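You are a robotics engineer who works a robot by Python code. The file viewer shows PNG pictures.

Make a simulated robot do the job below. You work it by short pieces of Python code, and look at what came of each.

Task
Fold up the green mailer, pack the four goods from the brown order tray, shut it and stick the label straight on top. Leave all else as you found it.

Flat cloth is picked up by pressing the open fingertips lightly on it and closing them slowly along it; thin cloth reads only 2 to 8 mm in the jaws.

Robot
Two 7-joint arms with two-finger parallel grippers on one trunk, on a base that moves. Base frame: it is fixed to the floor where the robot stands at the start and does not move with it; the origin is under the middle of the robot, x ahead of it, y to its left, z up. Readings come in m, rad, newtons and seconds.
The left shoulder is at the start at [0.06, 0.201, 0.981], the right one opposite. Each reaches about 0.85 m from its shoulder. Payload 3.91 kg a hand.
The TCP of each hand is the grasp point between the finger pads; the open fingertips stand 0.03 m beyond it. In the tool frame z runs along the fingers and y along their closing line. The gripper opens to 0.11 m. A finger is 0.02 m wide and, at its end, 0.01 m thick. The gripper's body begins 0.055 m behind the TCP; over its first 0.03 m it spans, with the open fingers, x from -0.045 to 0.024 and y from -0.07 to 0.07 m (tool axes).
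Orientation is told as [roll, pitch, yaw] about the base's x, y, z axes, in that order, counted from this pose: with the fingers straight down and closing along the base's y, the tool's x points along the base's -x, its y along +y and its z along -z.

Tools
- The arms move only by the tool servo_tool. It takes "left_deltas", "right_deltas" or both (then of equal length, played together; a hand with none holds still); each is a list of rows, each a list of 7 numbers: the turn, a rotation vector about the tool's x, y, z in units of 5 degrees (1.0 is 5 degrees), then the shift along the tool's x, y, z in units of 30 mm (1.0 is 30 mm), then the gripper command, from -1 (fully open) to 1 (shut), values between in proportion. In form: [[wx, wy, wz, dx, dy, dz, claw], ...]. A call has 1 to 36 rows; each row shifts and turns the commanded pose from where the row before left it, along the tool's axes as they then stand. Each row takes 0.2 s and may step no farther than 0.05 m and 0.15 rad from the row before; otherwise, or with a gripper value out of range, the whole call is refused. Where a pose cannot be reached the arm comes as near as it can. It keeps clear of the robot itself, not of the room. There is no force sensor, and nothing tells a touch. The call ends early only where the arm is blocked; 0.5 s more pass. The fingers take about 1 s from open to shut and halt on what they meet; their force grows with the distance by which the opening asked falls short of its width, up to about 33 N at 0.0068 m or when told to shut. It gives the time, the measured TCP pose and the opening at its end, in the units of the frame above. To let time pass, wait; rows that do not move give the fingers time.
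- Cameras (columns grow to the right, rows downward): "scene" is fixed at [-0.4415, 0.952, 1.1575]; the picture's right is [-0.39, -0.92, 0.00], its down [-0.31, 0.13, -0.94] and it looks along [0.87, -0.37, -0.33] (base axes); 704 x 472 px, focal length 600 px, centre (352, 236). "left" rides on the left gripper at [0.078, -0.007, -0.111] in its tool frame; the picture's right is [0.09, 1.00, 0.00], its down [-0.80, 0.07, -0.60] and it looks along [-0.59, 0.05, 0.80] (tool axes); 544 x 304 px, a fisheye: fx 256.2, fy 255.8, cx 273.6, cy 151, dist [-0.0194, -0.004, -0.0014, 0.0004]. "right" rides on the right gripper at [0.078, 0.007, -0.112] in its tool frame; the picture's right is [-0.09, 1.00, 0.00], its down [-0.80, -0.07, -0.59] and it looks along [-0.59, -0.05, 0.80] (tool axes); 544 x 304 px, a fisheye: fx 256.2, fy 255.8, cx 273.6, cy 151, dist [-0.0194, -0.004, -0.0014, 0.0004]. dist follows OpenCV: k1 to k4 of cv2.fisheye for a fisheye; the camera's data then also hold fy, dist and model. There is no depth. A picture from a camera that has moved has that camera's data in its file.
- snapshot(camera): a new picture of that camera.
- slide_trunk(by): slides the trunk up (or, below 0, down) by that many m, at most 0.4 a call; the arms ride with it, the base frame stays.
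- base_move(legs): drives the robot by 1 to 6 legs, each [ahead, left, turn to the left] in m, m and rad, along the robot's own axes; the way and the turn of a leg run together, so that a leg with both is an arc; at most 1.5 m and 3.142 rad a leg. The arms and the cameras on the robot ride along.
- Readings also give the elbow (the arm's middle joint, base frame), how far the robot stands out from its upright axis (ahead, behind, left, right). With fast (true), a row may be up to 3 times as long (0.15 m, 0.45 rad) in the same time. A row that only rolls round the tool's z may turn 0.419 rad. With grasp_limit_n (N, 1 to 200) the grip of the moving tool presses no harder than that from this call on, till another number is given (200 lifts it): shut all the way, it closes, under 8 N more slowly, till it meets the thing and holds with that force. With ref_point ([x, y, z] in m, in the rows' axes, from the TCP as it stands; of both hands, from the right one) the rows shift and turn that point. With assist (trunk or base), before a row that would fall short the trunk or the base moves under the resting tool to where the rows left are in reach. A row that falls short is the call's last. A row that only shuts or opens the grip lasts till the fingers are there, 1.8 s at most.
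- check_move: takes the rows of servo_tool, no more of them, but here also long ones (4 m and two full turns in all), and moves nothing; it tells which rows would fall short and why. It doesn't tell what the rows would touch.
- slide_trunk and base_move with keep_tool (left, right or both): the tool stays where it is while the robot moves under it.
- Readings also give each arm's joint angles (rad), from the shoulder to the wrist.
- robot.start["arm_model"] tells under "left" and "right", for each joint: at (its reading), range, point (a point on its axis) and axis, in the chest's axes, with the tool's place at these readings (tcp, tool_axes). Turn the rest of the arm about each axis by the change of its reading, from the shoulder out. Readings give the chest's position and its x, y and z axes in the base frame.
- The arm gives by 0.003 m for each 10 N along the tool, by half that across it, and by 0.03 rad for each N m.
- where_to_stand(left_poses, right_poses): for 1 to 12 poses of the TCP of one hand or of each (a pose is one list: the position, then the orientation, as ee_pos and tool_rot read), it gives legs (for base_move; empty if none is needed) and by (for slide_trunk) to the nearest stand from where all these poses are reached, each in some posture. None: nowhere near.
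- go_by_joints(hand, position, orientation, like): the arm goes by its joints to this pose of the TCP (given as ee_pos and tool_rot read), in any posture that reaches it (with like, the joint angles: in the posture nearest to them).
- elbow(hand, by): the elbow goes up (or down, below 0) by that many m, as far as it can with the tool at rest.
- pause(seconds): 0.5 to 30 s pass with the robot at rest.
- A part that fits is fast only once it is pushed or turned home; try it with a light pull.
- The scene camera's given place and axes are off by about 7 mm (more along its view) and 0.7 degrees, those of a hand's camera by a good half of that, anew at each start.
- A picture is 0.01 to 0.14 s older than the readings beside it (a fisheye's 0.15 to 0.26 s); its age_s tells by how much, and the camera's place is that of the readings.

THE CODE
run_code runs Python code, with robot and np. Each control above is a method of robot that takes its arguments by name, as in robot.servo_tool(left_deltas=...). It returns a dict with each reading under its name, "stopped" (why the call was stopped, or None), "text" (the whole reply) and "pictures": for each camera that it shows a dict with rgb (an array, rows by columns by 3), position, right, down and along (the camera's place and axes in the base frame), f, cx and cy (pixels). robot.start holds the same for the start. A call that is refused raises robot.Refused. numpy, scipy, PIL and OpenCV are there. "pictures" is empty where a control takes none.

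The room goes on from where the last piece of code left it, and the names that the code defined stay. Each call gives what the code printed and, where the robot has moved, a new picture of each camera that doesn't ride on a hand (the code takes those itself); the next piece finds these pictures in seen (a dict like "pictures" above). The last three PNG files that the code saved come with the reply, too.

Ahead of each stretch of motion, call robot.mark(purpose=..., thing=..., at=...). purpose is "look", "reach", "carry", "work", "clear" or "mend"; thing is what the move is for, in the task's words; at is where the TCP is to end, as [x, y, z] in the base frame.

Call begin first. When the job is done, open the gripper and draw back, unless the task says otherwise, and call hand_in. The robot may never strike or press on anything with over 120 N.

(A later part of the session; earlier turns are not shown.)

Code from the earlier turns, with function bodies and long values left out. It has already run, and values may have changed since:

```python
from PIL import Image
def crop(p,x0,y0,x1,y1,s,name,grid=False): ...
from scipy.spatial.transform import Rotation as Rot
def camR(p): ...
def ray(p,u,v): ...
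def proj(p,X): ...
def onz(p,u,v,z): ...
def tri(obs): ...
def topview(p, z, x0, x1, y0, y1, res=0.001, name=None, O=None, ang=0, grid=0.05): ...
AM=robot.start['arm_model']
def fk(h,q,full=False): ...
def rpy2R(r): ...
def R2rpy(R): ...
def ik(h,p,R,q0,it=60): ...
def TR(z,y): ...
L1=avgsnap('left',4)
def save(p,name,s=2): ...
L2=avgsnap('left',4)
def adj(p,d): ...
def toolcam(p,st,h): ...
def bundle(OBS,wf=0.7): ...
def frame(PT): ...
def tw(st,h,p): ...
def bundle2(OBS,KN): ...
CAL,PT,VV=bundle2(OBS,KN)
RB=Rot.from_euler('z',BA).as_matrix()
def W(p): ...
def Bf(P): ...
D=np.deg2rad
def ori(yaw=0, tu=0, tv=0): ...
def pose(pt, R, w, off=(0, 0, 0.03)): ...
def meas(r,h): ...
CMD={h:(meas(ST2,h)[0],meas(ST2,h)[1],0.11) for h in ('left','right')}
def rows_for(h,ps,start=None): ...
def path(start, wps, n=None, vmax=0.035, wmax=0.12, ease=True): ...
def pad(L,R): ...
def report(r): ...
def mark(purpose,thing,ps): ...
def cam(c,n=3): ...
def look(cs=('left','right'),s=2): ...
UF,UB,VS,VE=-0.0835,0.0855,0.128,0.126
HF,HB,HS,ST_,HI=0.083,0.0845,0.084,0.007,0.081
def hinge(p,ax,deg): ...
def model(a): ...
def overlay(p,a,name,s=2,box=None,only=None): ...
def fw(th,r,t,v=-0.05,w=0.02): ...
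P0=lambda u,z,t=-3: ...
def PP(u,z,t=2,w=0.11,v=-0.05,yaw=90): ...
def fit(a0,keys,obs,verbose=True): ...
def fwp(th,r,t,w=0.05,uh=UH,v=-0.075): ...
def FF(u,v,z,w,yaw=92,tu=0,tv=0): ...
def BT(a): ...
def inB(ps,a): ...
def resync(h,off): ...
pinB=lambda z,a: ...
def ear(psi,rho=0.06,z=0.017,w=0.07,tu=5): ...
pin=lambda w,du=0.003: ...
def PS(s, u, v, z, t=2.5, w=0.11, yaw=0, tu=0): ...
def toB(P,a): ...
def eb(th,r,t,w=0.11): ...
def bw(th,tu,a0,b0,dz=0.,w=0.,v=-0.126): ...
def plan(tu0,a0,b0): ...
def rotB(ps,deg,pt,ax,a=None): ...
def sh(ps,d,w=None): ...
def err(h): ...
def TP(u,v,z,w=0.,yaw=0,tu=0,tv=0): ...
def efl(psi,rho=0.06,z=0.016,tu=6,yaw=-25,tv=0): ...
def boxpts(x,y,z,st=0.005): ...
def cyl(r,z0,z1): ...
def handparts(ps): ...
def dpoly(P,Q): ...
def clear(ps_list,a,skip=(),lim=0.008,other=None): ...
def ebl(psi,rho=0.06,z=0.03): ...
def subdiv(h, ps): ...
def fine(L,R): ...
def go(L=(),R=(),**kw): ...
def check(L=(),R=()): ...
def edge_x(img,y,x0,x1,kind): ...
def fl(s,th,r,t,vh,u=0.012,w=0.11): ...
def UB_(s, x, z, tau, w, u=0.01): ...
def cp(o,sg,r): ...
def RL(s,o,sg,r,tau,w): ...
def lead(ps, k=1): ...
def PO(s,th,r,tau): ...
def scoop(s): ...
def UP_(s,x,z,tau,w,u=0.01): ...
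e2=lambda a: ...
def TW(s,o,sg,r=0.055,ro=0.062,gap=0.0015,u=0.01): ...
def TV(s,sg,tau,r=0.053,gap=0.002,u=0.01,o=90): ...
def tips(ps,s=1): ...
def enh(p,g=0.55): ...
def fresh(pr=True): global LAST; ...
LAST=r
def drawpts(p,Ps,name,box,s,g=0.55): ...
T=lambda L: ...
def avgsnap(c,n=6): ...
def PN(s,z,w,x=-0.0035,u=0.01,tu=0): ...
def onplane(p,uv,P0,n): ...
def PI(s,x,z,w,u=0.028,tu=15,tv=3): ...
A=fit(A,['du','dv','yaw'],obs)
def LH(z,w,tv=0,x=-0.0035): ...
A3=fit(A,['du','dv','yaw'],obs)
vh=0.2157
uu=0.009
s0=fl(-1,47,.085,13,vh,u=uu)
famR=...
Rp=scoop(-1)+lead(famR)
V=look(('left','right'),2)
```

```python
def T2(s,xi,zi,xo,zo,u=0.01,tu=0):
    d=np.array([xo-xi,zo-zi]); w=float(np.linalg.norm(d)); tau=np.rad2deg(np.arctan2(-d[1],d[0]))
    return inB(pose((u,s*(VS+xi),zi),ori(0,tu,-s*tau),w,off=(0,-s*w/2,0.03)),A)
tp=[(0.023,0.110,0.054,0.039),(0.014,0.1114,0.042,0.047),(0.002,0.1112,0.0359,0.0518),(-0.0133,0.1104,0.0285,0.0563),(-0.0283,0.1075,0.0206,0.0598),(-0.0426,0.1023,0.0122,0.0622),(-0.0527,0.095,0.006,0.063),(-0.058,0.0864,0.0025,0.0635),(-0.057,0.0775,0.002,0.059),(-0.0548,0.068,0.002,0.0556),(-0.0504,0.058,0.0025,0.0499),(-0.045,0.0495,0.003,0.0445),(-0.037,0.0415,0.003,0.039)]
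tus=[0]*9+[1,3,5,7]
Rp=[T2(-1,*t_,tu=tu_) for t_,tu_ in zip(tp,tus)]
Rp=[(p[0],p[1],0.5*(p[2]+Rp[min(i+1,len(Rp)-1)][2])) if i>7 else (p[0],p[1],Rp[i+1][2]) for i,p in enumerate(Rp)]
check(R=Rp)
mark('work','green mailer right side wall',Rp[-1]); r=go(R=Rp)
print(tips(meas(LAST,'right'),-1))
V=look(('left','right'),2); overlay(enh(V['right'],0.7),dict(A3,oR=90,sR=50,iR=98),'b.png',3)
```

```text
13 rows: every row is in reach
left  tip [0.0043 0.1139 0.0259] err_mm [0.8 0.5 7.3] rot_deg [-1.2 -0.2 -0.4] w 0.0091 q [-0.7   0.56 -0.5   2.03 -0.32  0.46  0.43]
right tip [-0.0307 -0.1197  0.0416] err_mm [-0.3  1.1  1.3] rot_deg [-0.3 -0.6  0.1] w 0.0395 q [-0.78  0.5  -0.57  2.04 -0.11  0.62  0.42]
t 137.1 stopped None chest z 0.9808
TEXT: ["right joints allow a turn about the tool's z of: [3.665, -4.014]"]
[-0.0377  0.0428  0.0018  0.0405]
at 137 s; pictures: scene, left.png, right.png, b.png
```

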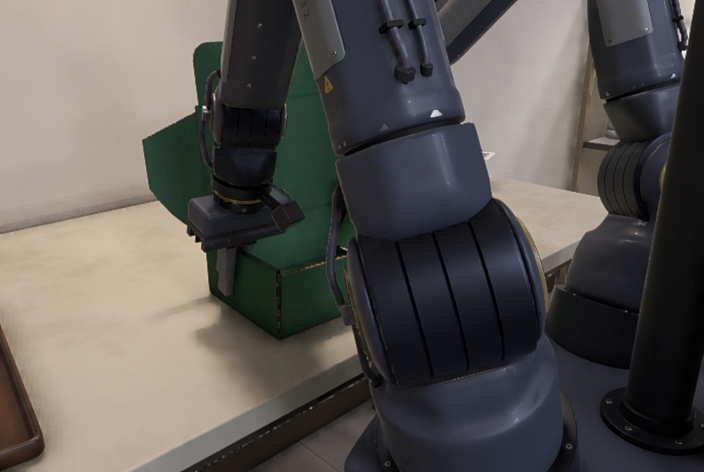

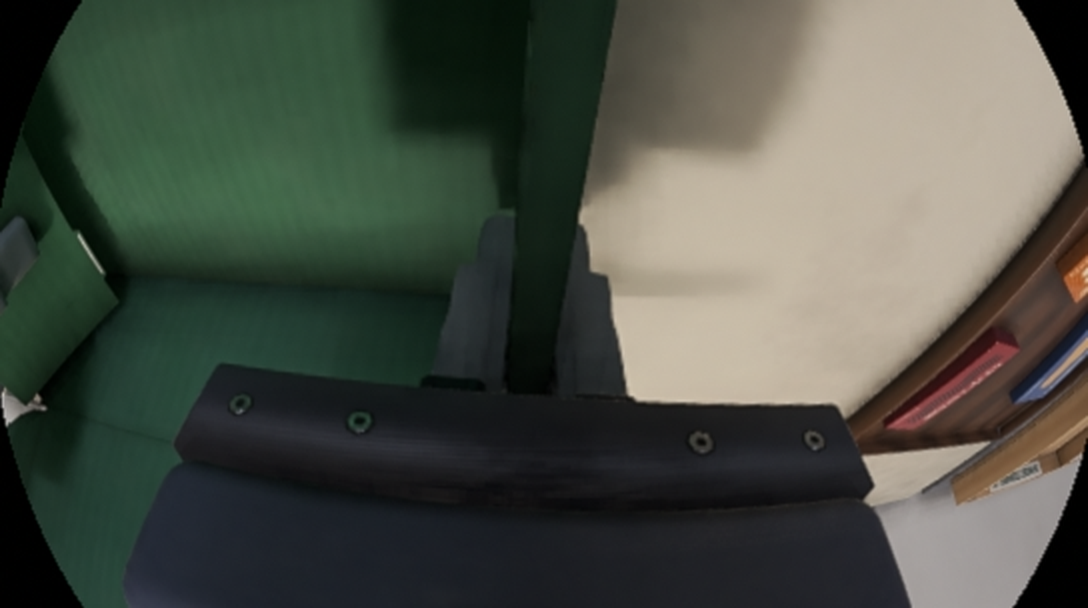

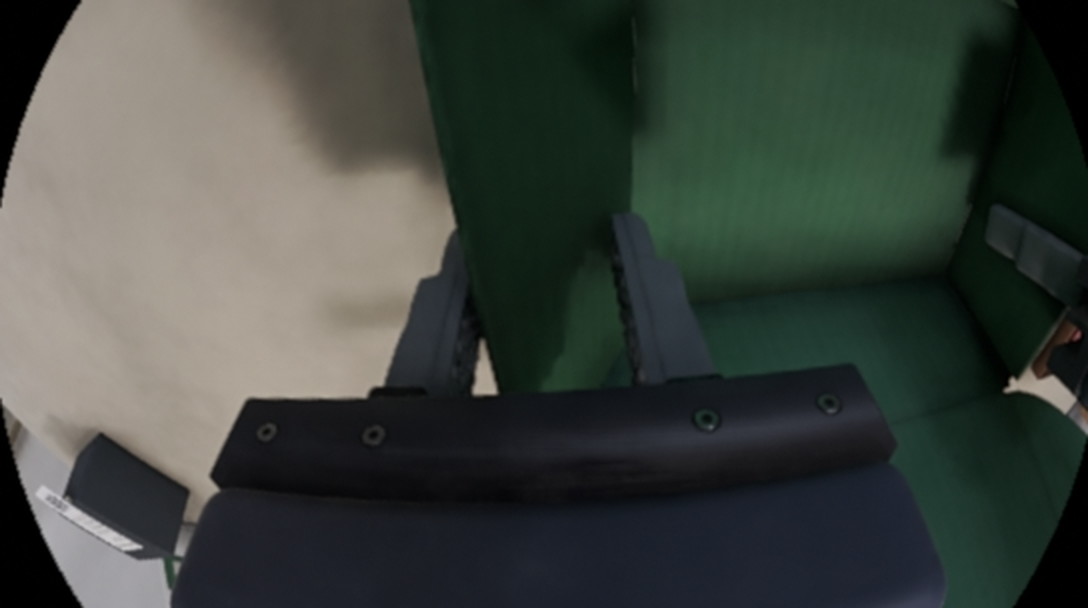

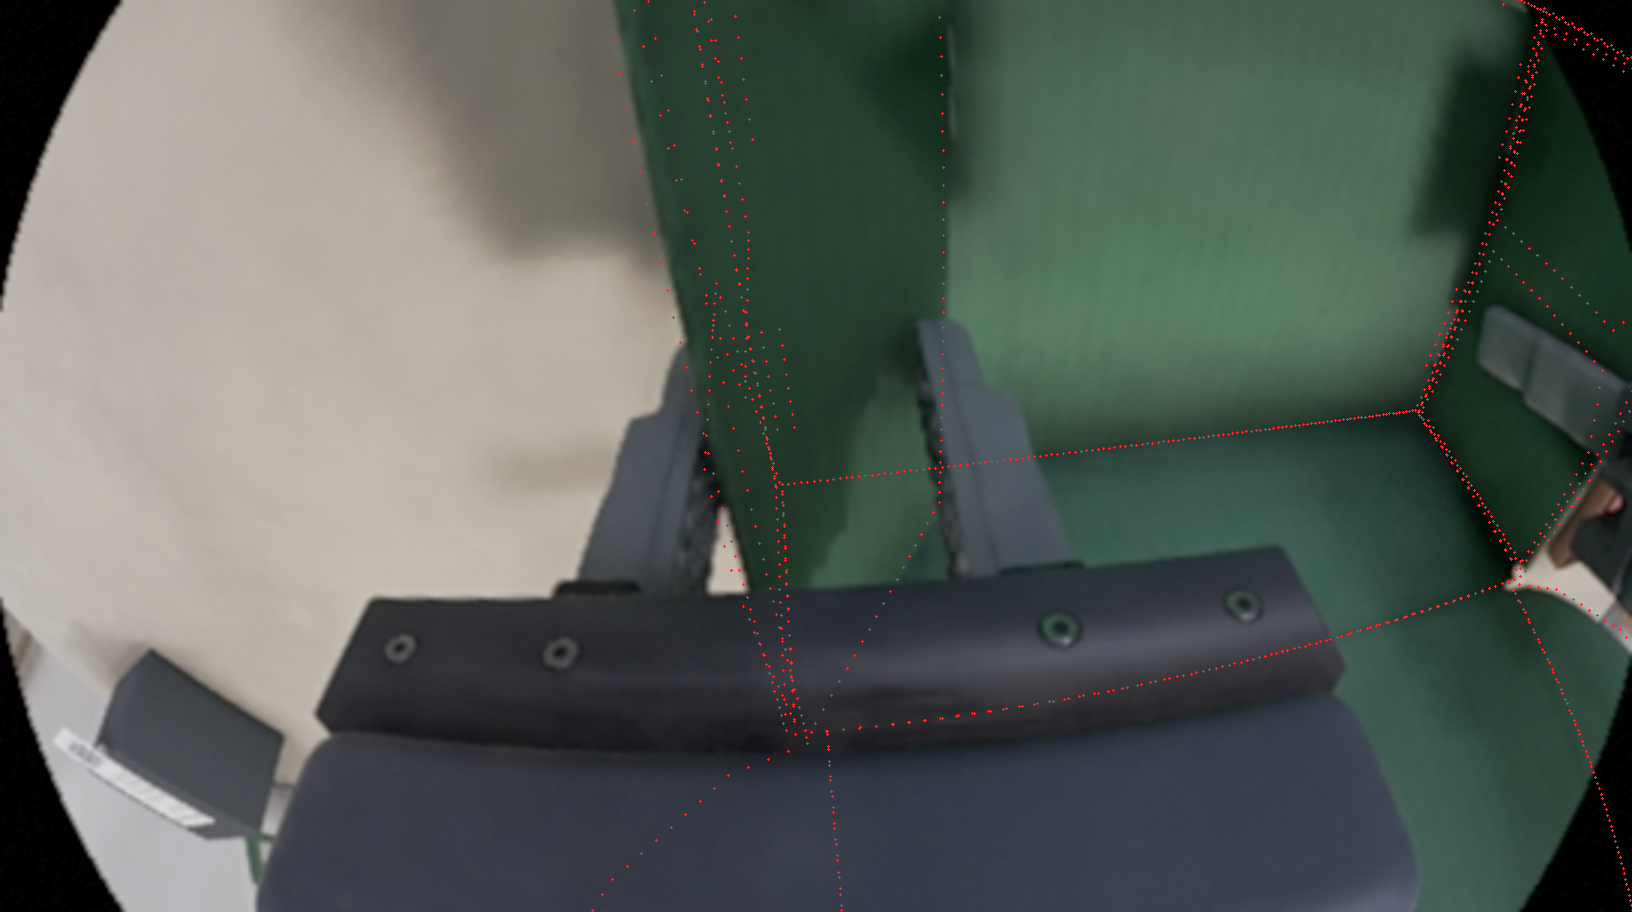

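```python
uu=0.011
Rp=[PI(-1,-0.030,0.035,0.028,uu,9,-1.5),PI(-1,-0.022,0.029,0.020,uu,11,-0.5),PI(-1,-0.015,0.023,0.0135,uu,13,1),PI(-1,-0.0105,0.017,0.0135,uu,15,2)]
for p in Rp: print(tips(p,-1))
mark('work','green mailer right side wall',PI(-1,-0.006,0.009,0.0065,uu,15,2)); r=go(R=Rp)
e=err('right')
if abs(e[2])<5 and abs(e[1])<3.5 and r['right_width']<0.017:
    Rp=[PI(-1,-0.0075,0.010,0.0065,uu,15,2.5),PI(-1,-0.0058,0.004,0.0065,uu,15,2.5),PI(-1,-0.0058,-0.003,0.0065,uu,15,2.5),PI(-1,-0.006,-0.009,0.0065,uu,15,2),PI(-1,-0.006,-0.010,0.0065,uu,15,2),PI(-1,-0.006,-0.010,0.0065,uu,15,2)]
    r=go(R=Rp)
print(tips(meas(LAST,'right'),-1))
V={c:cam(c,12) for c in ('left','right')}
save(enh(V['right'],0.7),'right.png',2); crop(enh(V['left'],0.5),0,80,80,160,12,'a.png',10)
```

```text
[-0.03    0.035  -0.002   0.0343]
[-0.022   0.029  -0.002   0.0288]
[-0.015   0.023  -0.0015  0.0232]
[-0.0105  0.017   0.003   0.0175]
left  tip [0.0042 0.1138 0.0259] err_mm [0.8 0.4 7.3] rot_deg [-1.2 -0.2 -0.4] w 0.0091 q [-0.7   0.56 -0.5   2.03 -0.32  0.46  0.43]
right tip [-0.0274 -0.1336  0.0198] err_mm [3.  0.1 2.5] rot_deg [ 0.5 -0.7 -0.2] w 0.014 q [-0.93  0.57 -0.72  2.15 -0.24  0.4   0.57]
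t 139.0 stopped None chest z 0.9808
TEXT: ["right joints allow a turn about the tool's z of: [3.665, -4.363]"]
left  tip [0.0042 0.1138 0.0259] err_mm [0.8 0.4 7.3] rot_deg [-1.2 -0.2 -0.4] w 0.0091 q [-0.7   0.56 -0.5   2.02 -0.31  0.46  0.42]
right tip [-0.0313 -0.1331  0.0069] err_mm [-0.1  1.4 16.9] rot_deg [ 1.   0.8 -0.6] w 0.0101 q [-0.86  0.6  -0.67  2.15 -0.22  0.38  0.55]
t 140.5 stopped None chest z 0.9808
TEXT: ["right joints allow a turn about the tool's z of: [3.665, -4.363]"]
[-0.0096  0.0068  0.0005  0.007 ]
at 141 s; pictures: scene, right.png, a.png
```

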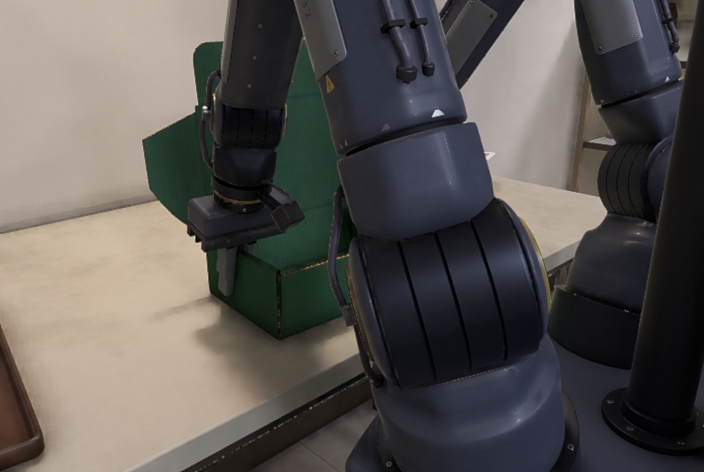

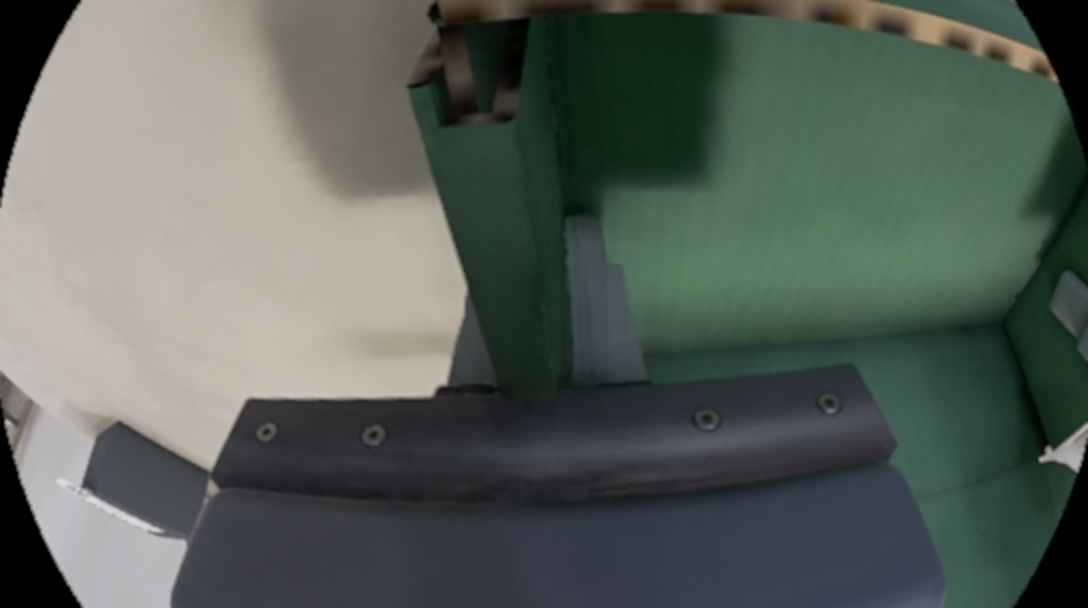

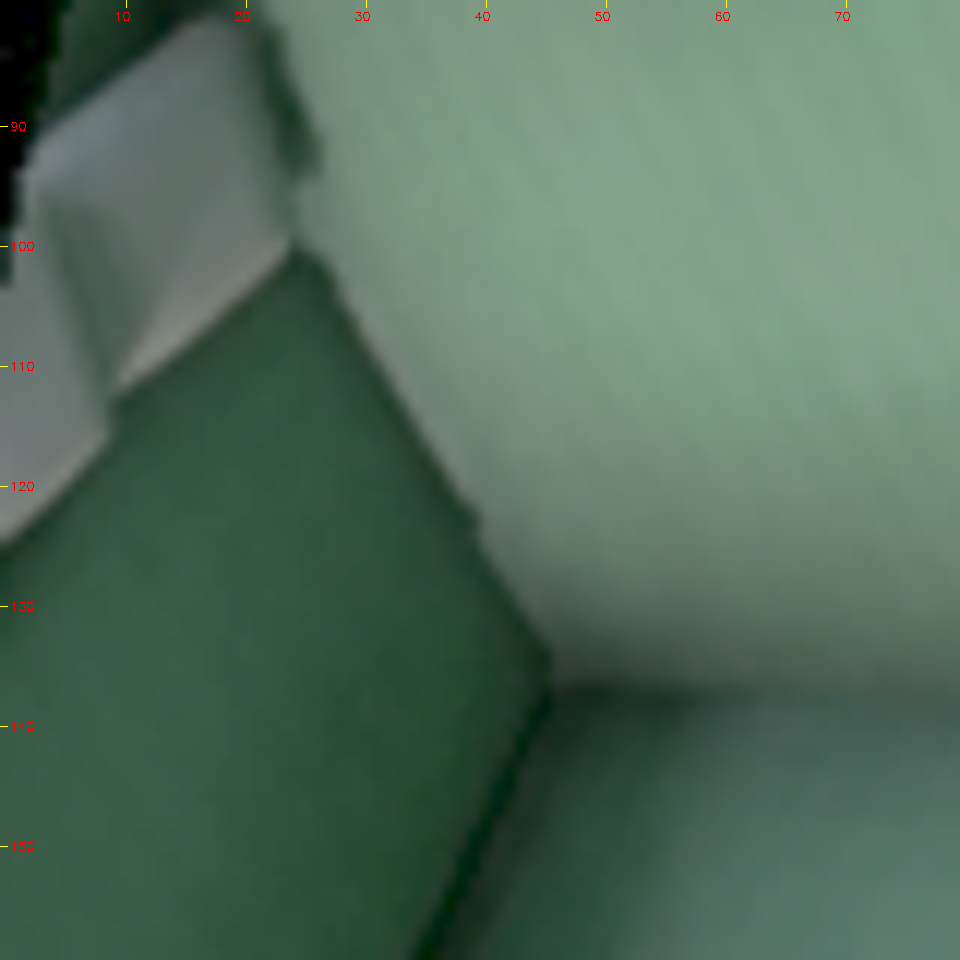

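```python
Rp=[PN(-1,0.002,0.028,-0.005,uu,15),PN(-1,0.013,0.028,-0.006,uu,15),PN(-1,0.026,0.028,-0.006,uu,15)]
mark('clear','green mailer right side wall',Rp[-1]); r=go(R=Rp)
V={c:cam(c,8) for c in ('left','right')}
save(enh(V['right'],0.7),'right.png',2)
save(L1,'a.png',2); save(L2,'b.png',2)
```

```text
left  tip [0.0042 0.1138 0.0259] err_mm [0.8 0.4 7.3] rot_deg [-1.2 -0.2 -0.4] w 0.0091 q [-0.7   0.56 -0.5   2.03 -0.32  0.46  0.43]
right tip [-0.0296 -0.1304  0.026 ] err_mm [ 0.6  1.3 -0.1] rot_deg [ 0.  -0.5  0.2] w 0.028 q [-0.91  0.54 -0.7   2.15 -0.23  0.41  0.55]
t 141.7 stopped None chest z 0.9799
TEXT: ["right joints allow a turn about the tool's z of: [3.665, -4.189]"]
at 142 s; pictures: scene, right.png, a.png, b.png
```

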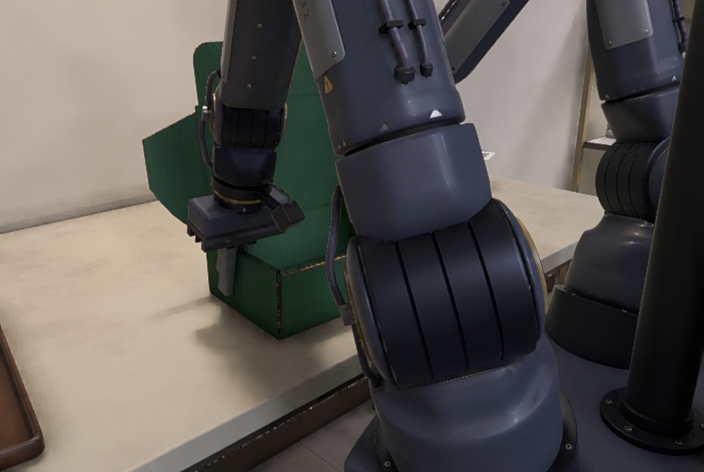

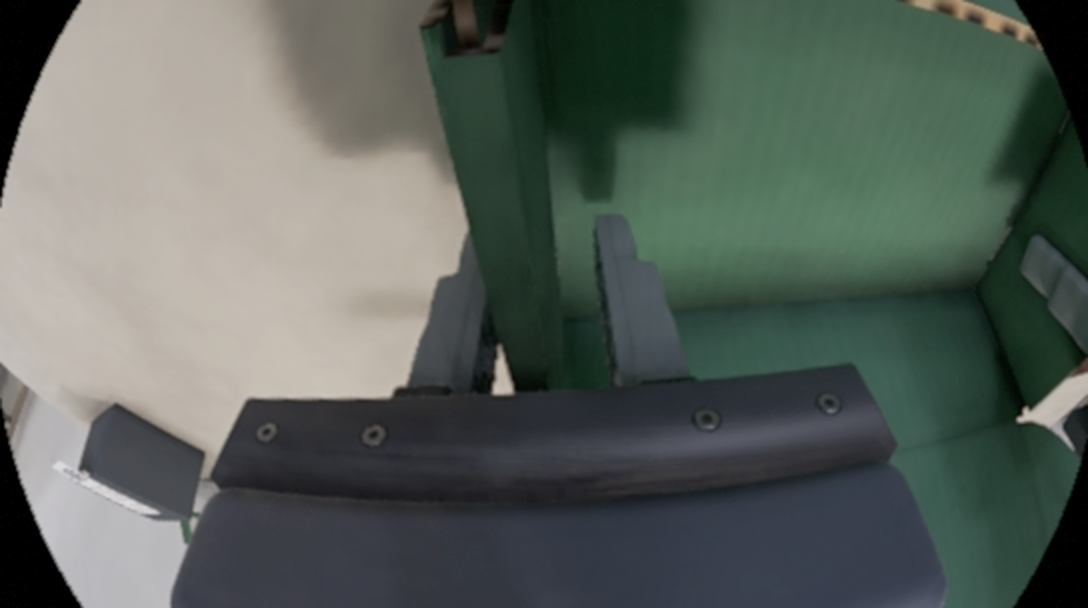

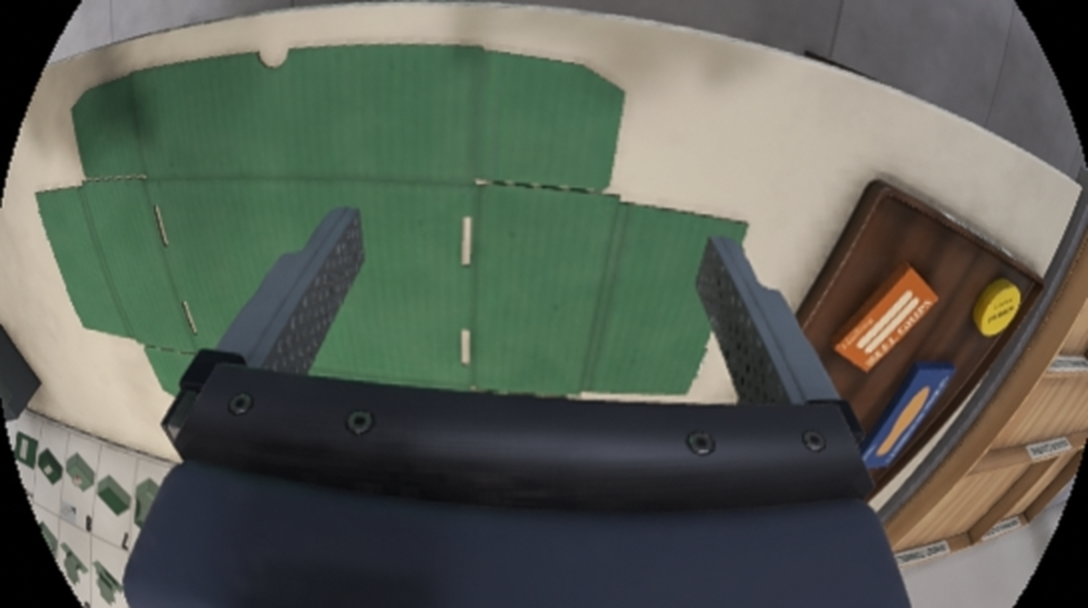

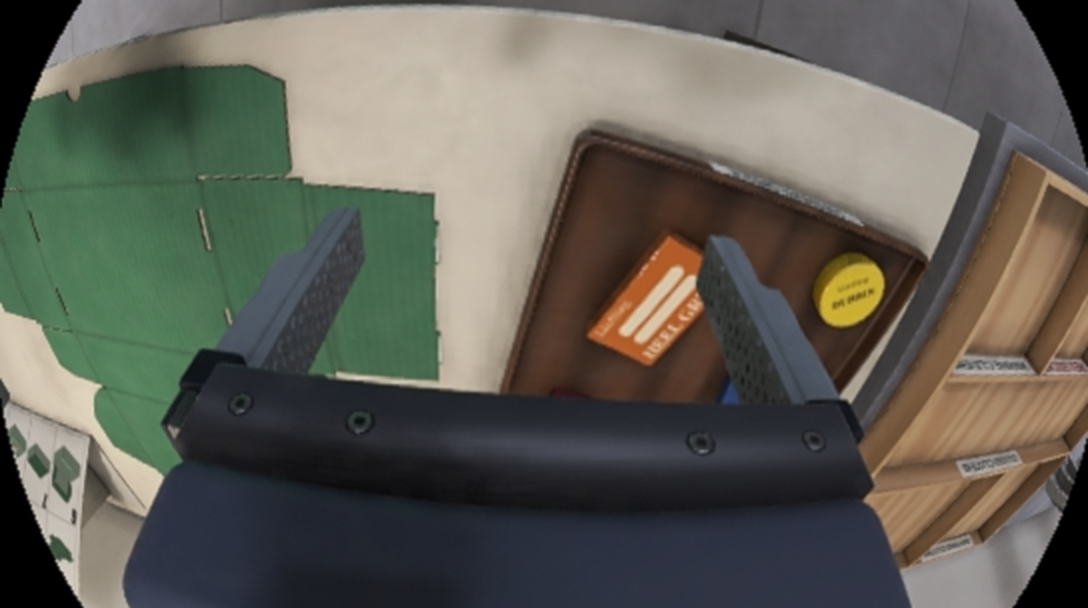

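```python
def toBcam(p,c):
    q=adj(p,CAL[c]); q=dict(q); q['position']=Bf(q['position'])
    for k in ('right','down','along'): q[k]=q[k]@RB
    return q
L1b,L2b=toBcam(L1,'left'),toBcam(L2,'left'); Lc=V['left']
print(L1b['position'],L2b['position'],Lc['position'])
crop(enh(L1b,0.8),400,120,530,250,8,'a.png',10)
crop(enh(L2b,0.8),265,100,465,210,6,'b.png',10)
crop(enh(Lc,0.8),430,120,544,230,9,'c.png',10)
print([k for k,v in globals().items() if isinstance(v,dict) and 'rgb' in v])
```

```text
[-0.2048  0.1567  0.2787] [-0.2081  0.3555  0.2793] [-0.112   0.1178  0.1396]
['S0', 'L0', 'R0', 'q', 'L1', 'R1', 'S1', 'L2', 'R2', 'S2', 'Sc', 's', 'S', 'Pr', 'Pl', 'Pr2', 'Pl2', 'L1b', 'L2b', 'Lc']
at 142 s; pictures: a.png, b.png, c.png
```

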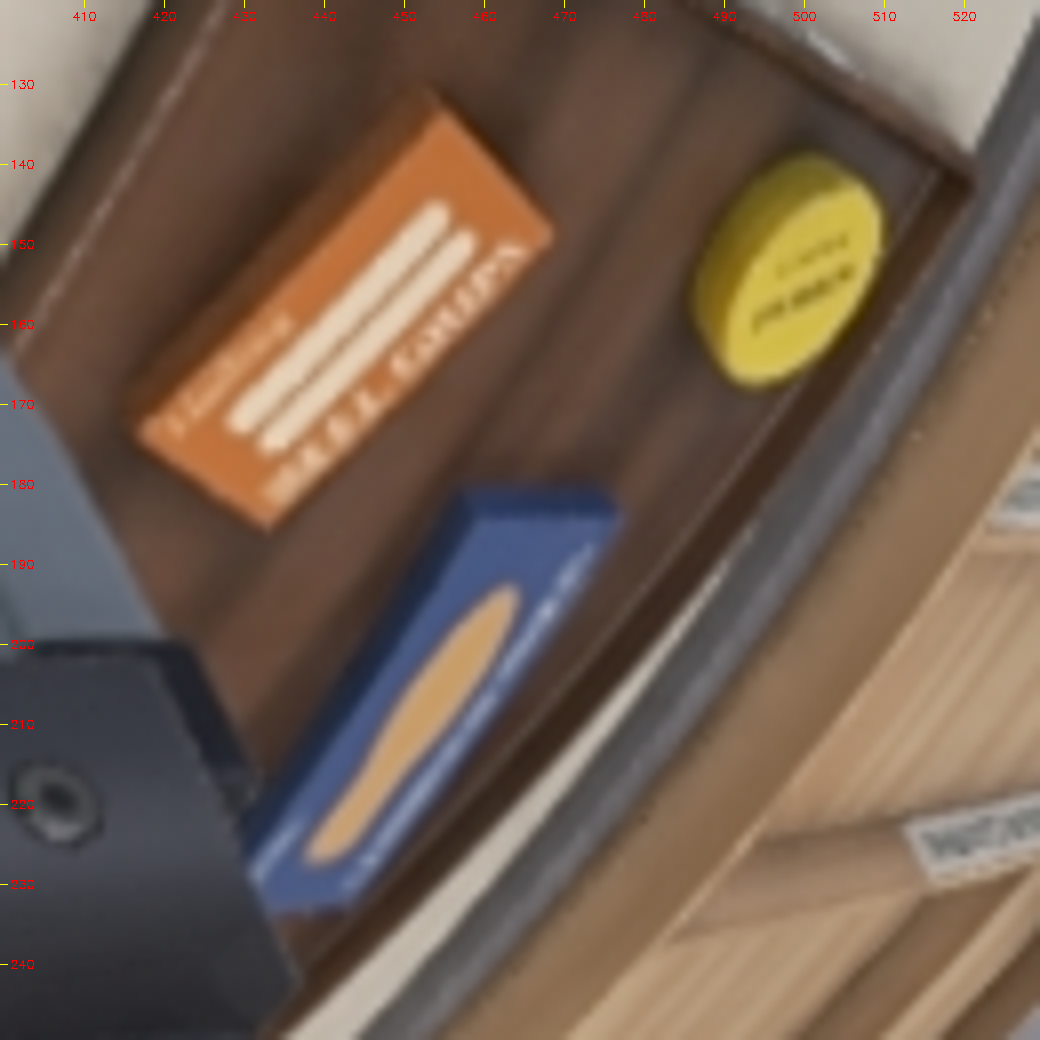

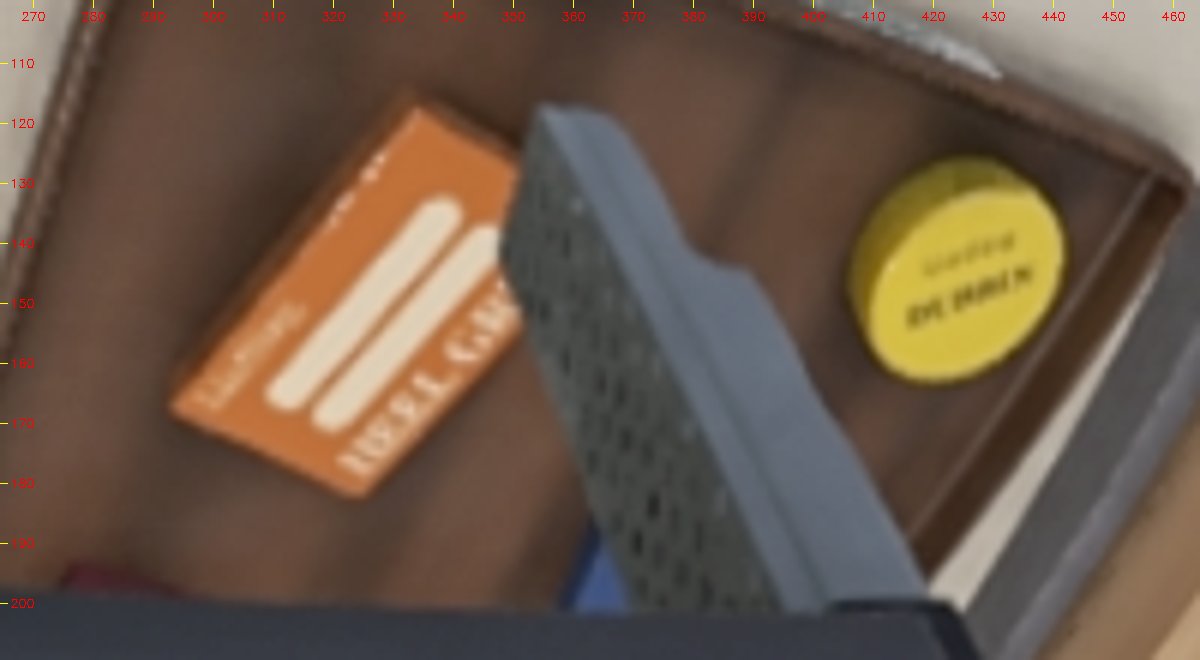

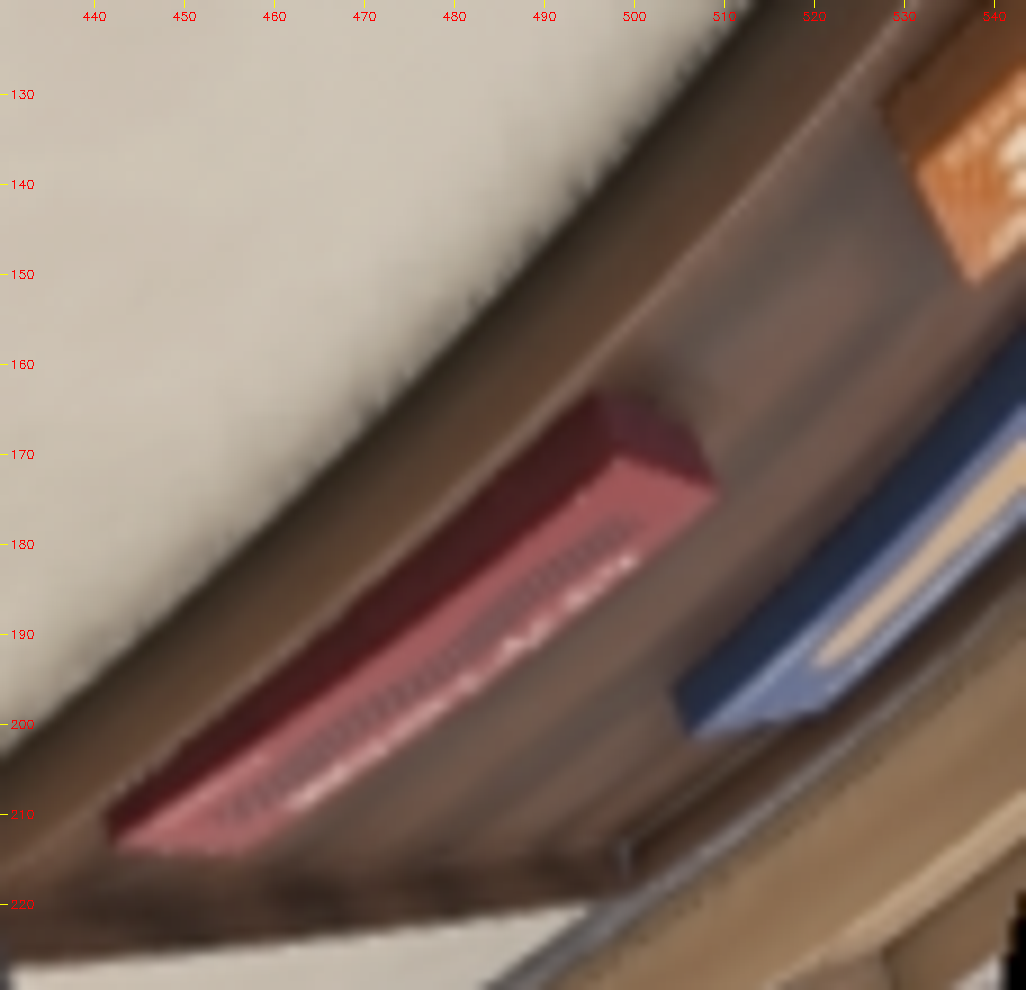

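```python
def TT(n,obs): X,e=tri(obs); print(n,X.round(4),e); return X
TT('orange far-right',[(L1b,416.3,173.5),(L2b,293,167.3),(Lc,531.3,138.7)])
TT('orange far-left',[(L1b,433,185.7),(L2b,324.5,182.5),(Lc,538,151.3)])
TT('orange near-right',[(L1b,454.8,133),(L2b,334.8,117.3)])
TT('tin centre',[(L1b,499.2,154.9),(L2b,425.2,146.7)])
TT('blue far-left',[(L1b,443,233),(Lc,521.5,198.5)])
TT('blue sole tip',[(L1b,438.8,227),(Lc,520.3,193.3)])
TT('tray near-left rim',[(L1b,520.5,142.5),(L2b,462.5,130.5)])
for z in (0.024,):
    print('orange',[onz(L1b,*uv,z).round(4) for uv in [(416.3,173.5),(433,185.7),(468.8,148.5),(454.8,133)]])
    print('blue',[onz(L1b,*uv,z).round(4) for uv in [(458.3,184.2),(477.3,184),(443,233)]],onz(Lc,506.5,201.3,z).round(4))
    print('red',[onz(Lc,*uv,z).round(4) for uv in [(498.2,170.3),(509.3,174),(457,214.5),(442.3,213.8)]])
print('red bottom',onz(Lc,495.8,163.3,0.004).round(4),'blue bottom',onz(Lc,504,196,0.004).round(4),'orange bottom',onz(Lc,527,130.7,0.004).round(4))
ims=[topview(enh(p,0.8),0.024,-0.2,0.36,0.28,0.80,0.001) for p in (L1b,L2b,Lc)]
Image.fromarray(np.concatenate(ims,1)).save('a.png')
```

```text
orange far-right [0.0065 0.4024 0.019 ] [array([1.3, 1.2]), array([-1.1,  0.6]), array([-0.6, -2.5])]
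orange far-left [0.0282 0.4511 0.0203] [array([1.2, 0.5]), array([-0.9,  0.3]), array([-0.6, -1.1])]
orange near-right [-0.071   0.4445  0.0107] [array([-0.,  0.]), array([ 0. , -0.1])]
tin centre [-0.0466  0.5927  0.0149] [array([-0. ,  0.1]), array([ 0. , -0.1])]
blue far-left [0.1535 0.5579 0.0293] [array([ 0.3, -0.7]), array([-0.4,  0.9])]
blue sole tip [0.1366 0.534  0.0255] [array([ 0.1, -0.3]), array([-0.2,  0.4])]
tray near-left rim [-0.0804  0.6589  0.0099] [array([ 0. , -0.3]), array([-0. ,  0.4])]
orange [array([0.0003, 0.3939, 0.024 ]), array([0.024 , 0.4435, 0.024 ]), array([-0.0556,  0.4789,  0.024 ]), array([-0.0777,  0.4302,  0.024 ])]
blue [array([0.0191, 0.505 , 0.024 ]), array([0.0176, 0.5625, 0.024 ]), array([0.1639, 0.5677, 0.024 ])] [0.1613 0.5164 0.024 ]
red [array([0.0636, 0.3831, 0.024 ]), array([0.0736, 0.4215, 0.024 ]), array([0.1817, 0.3987, 0.024 ]), array([0.1708, 0.3593, 0.024 ])]
red bottom [0.0773 0.4057 0.004 ] blue bottom [0.1812 0.5436 0.004 ] orange bottom [0.0129 0.4163 0.004 ]
at 142 s; pictures: a.png
```

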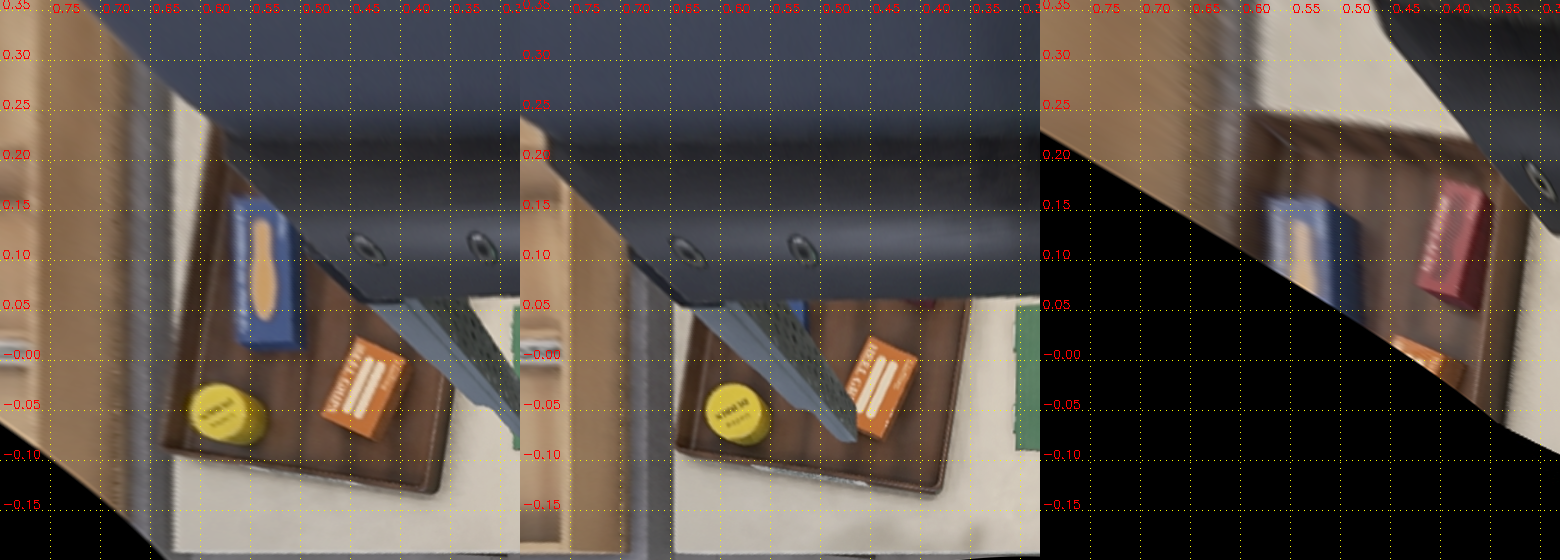

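```python
TT('label2',[(L1b,524,223.3),(L2b,494,231.5)]); TT('label3',[(L1b,461,276),(L2b,473,272.5),(Lc,507,243)]); TT('label1',[(L1b,534,181.5),(L2b,497,182.5)])
print(AM['left']['range']); 
t_,R_,pts,axs=fk('left',LAST['left_joint angles'],True); print((pts-t_)@R_, np.linalg.norm(pts[3]-pts[1]),np.linalg.norm(pts[5]-pts[3]))
G={'blue':(0.090,0.537,3,0.055),'red':(0.122,0.391,-12,0.040),'orange':(-0.026,0.438,-24.5,0.055),'tin':(-0.052,0.585,0,0.055)}
def GP(u,v,z,yaw,w,tu=5): 
    return pose((u,v,z),Rot.from_euler('z',D(yaw)).as_matrix()@ori(0,tu,0),w)
for k,(u,v,y,w) in G.items():
    print(k,robot.check_move(left_deltas=rows_for('left',[GP(-0.0,0.12,0.13,0,0.05),GP(u,v,0.11,y,0.08),GP(u,v,0.011,y,0.08)]))['text'])
```

```text
label2 [0.181  0.9993 0.028 ] [array([0. , 0.2]), array([-0. , -0.2])]
label3 [0.4195 0.9324 0.0484] [array([14.7, -2.4]), array([-35.9,  12.3]), array([16.3, -8. ])]
label1 [0.0078 0.8296 0.0244] [array([-0. ,  0.1]), array([ 0. , -0.1])]
[[-2.25147, 2.25147], [-1.46608, 2.05949], [-2.56563, 2.56563], [0.03491, 2.6529], [-2.86234, 2.86234], [-2.00713, 2.00713], [-3.00197, 3.00197]]
[[ 0.3745 -0.0058 -0.0764]
 [ 0.3394  0.0513 -0.2228]
 [ 0.2753  0.0531 -0.3013]
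 [ 0.1258  0.0573 -0.4847]
 [ 0.0856  0.039  -0.3952]
 [ 0.0001 -0.     -0.205 ]
 [ 0.0001  0.     -0.135 ]] 0.3379820873771854 0.31196603995134076
blue every row is in reach
red every row is in reach
orange every row is in reach
tin every row is in reach
at 142 s; pictures: scene
```

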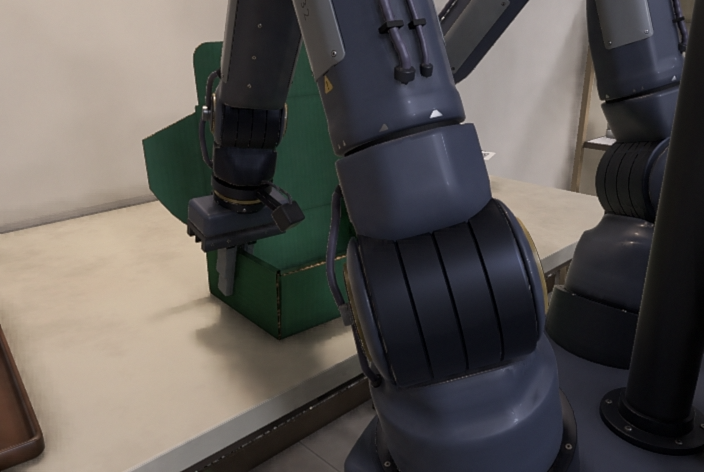

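```python
A=dict(A3); A.update(f=90,b=87,lid=-1.5,efL=90,ebL=90,oL=90,sL=90,iL=90,efR=90,ebR=90,oR=90,sR=90,iR=90,dL=0,dR=0,tuck=0)
def lidT(a):
    g=lambda k:a.get(k,0.)
    T0=np.eye(4); T0[:3,:3]=Rot.from_euler('z',D(g('yaw'))).as_matrix(); T0[:3,3]=[g('du'),g('dv'),g('dz')]
    return T0@hinge((UB,0,0),(0,-1,0),g('b'))@hinge((UB+HB,0,0),(0,-1,0),g('lid'))
UL=UB+HB
def DG(s,a,wo,l=0.108,w=0.056,t=0.,n=0.):
    # grip on a dust flap: tips at (l,w) of the flap, fingers towards the lid hinge, camera on the free side
    T=lidT(a)@hinge((0,s*.118,0),(s,0,0),a['dL' if s>0 else 'dR'])
    el,ew=T[:3,0],s*T[:3,1]; z=-el*np.cos(D(t))-ew*np.sin(D(t)); x=ew*np.cos(D(t))-el*np.sin(D(t))
    pt=(T@np.array([UL+l,s*(.118+w),n,1]))[:3]
    return pose(pt,np.c_[x,np.cross(z,x),z],wo)
Lp=[LH(0.052,0.035,0.5),LH(0.056,0.035,0)]
u,v,y,w=G['blue']
Lp+=path(Lp[-1],[TP(0.024,VS-0.003,0.07,0.035,tu=13),TP(0.024,VS+0.008,0.112,0.045,tu=11),GP(0.03,0.30,0.125,0,0.075,8),GP(u,v,0.105,y,0.085)],vmax=0.045)
Rp=path(CMD['right'],[TP(0.011,-0.123,0.075,0.03,tu=13),TP(0.010,-0.135,0.125,0.03,tu=10,yaw=8),TP(0.025,-0.195,0.235,0.04,yaw=55,tu=3),DG(-1,A,0.04,l=0.19,w=0.075)],n=len(Lp))
clear(Lp[2:],A,lim=0.006); clear(Rp,A,lim=0.006); check(Lp,Rp)
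mark('reach','blue insoles box',Lp[-1]); r=go(Lp,Rp)
V={c:cam(c,6) for c in ('left','right')}
save(enh(V['left'],0.85),'left.png',3); overlay(enh(V['right'],0.8),A,'b.png',3)
```

```text
18 rows: every row is in reach
left  tip [0.0902 0.5371 0.1075] err_mm [0.2 0.  2.5] rot_deg [ 0.1 -0.1  0.1] w 0.0847 q [ 0.3   0.73 -0.52  0.86  0.12  1.32 -0.63]
right tip [ 0.0541 -0.2081  0.275 ] err_mm [-2.8  0.6 -0.3] rot_deg [ 0.  -0.7  0.3] w 0.04 q [-0.55  0.5  -0.53  1.08 -0.1   1.71 -1.43]
t 147.2 stopped None chest z 0.9818
TEXT: ["left joints allow a turn about the tool's z of: [2.618, -3.84]", "right joints allow a turn about the tool's z of: [5.061, -1.745]"]
at 147 s; pictures: scene, left.png, b.png
```

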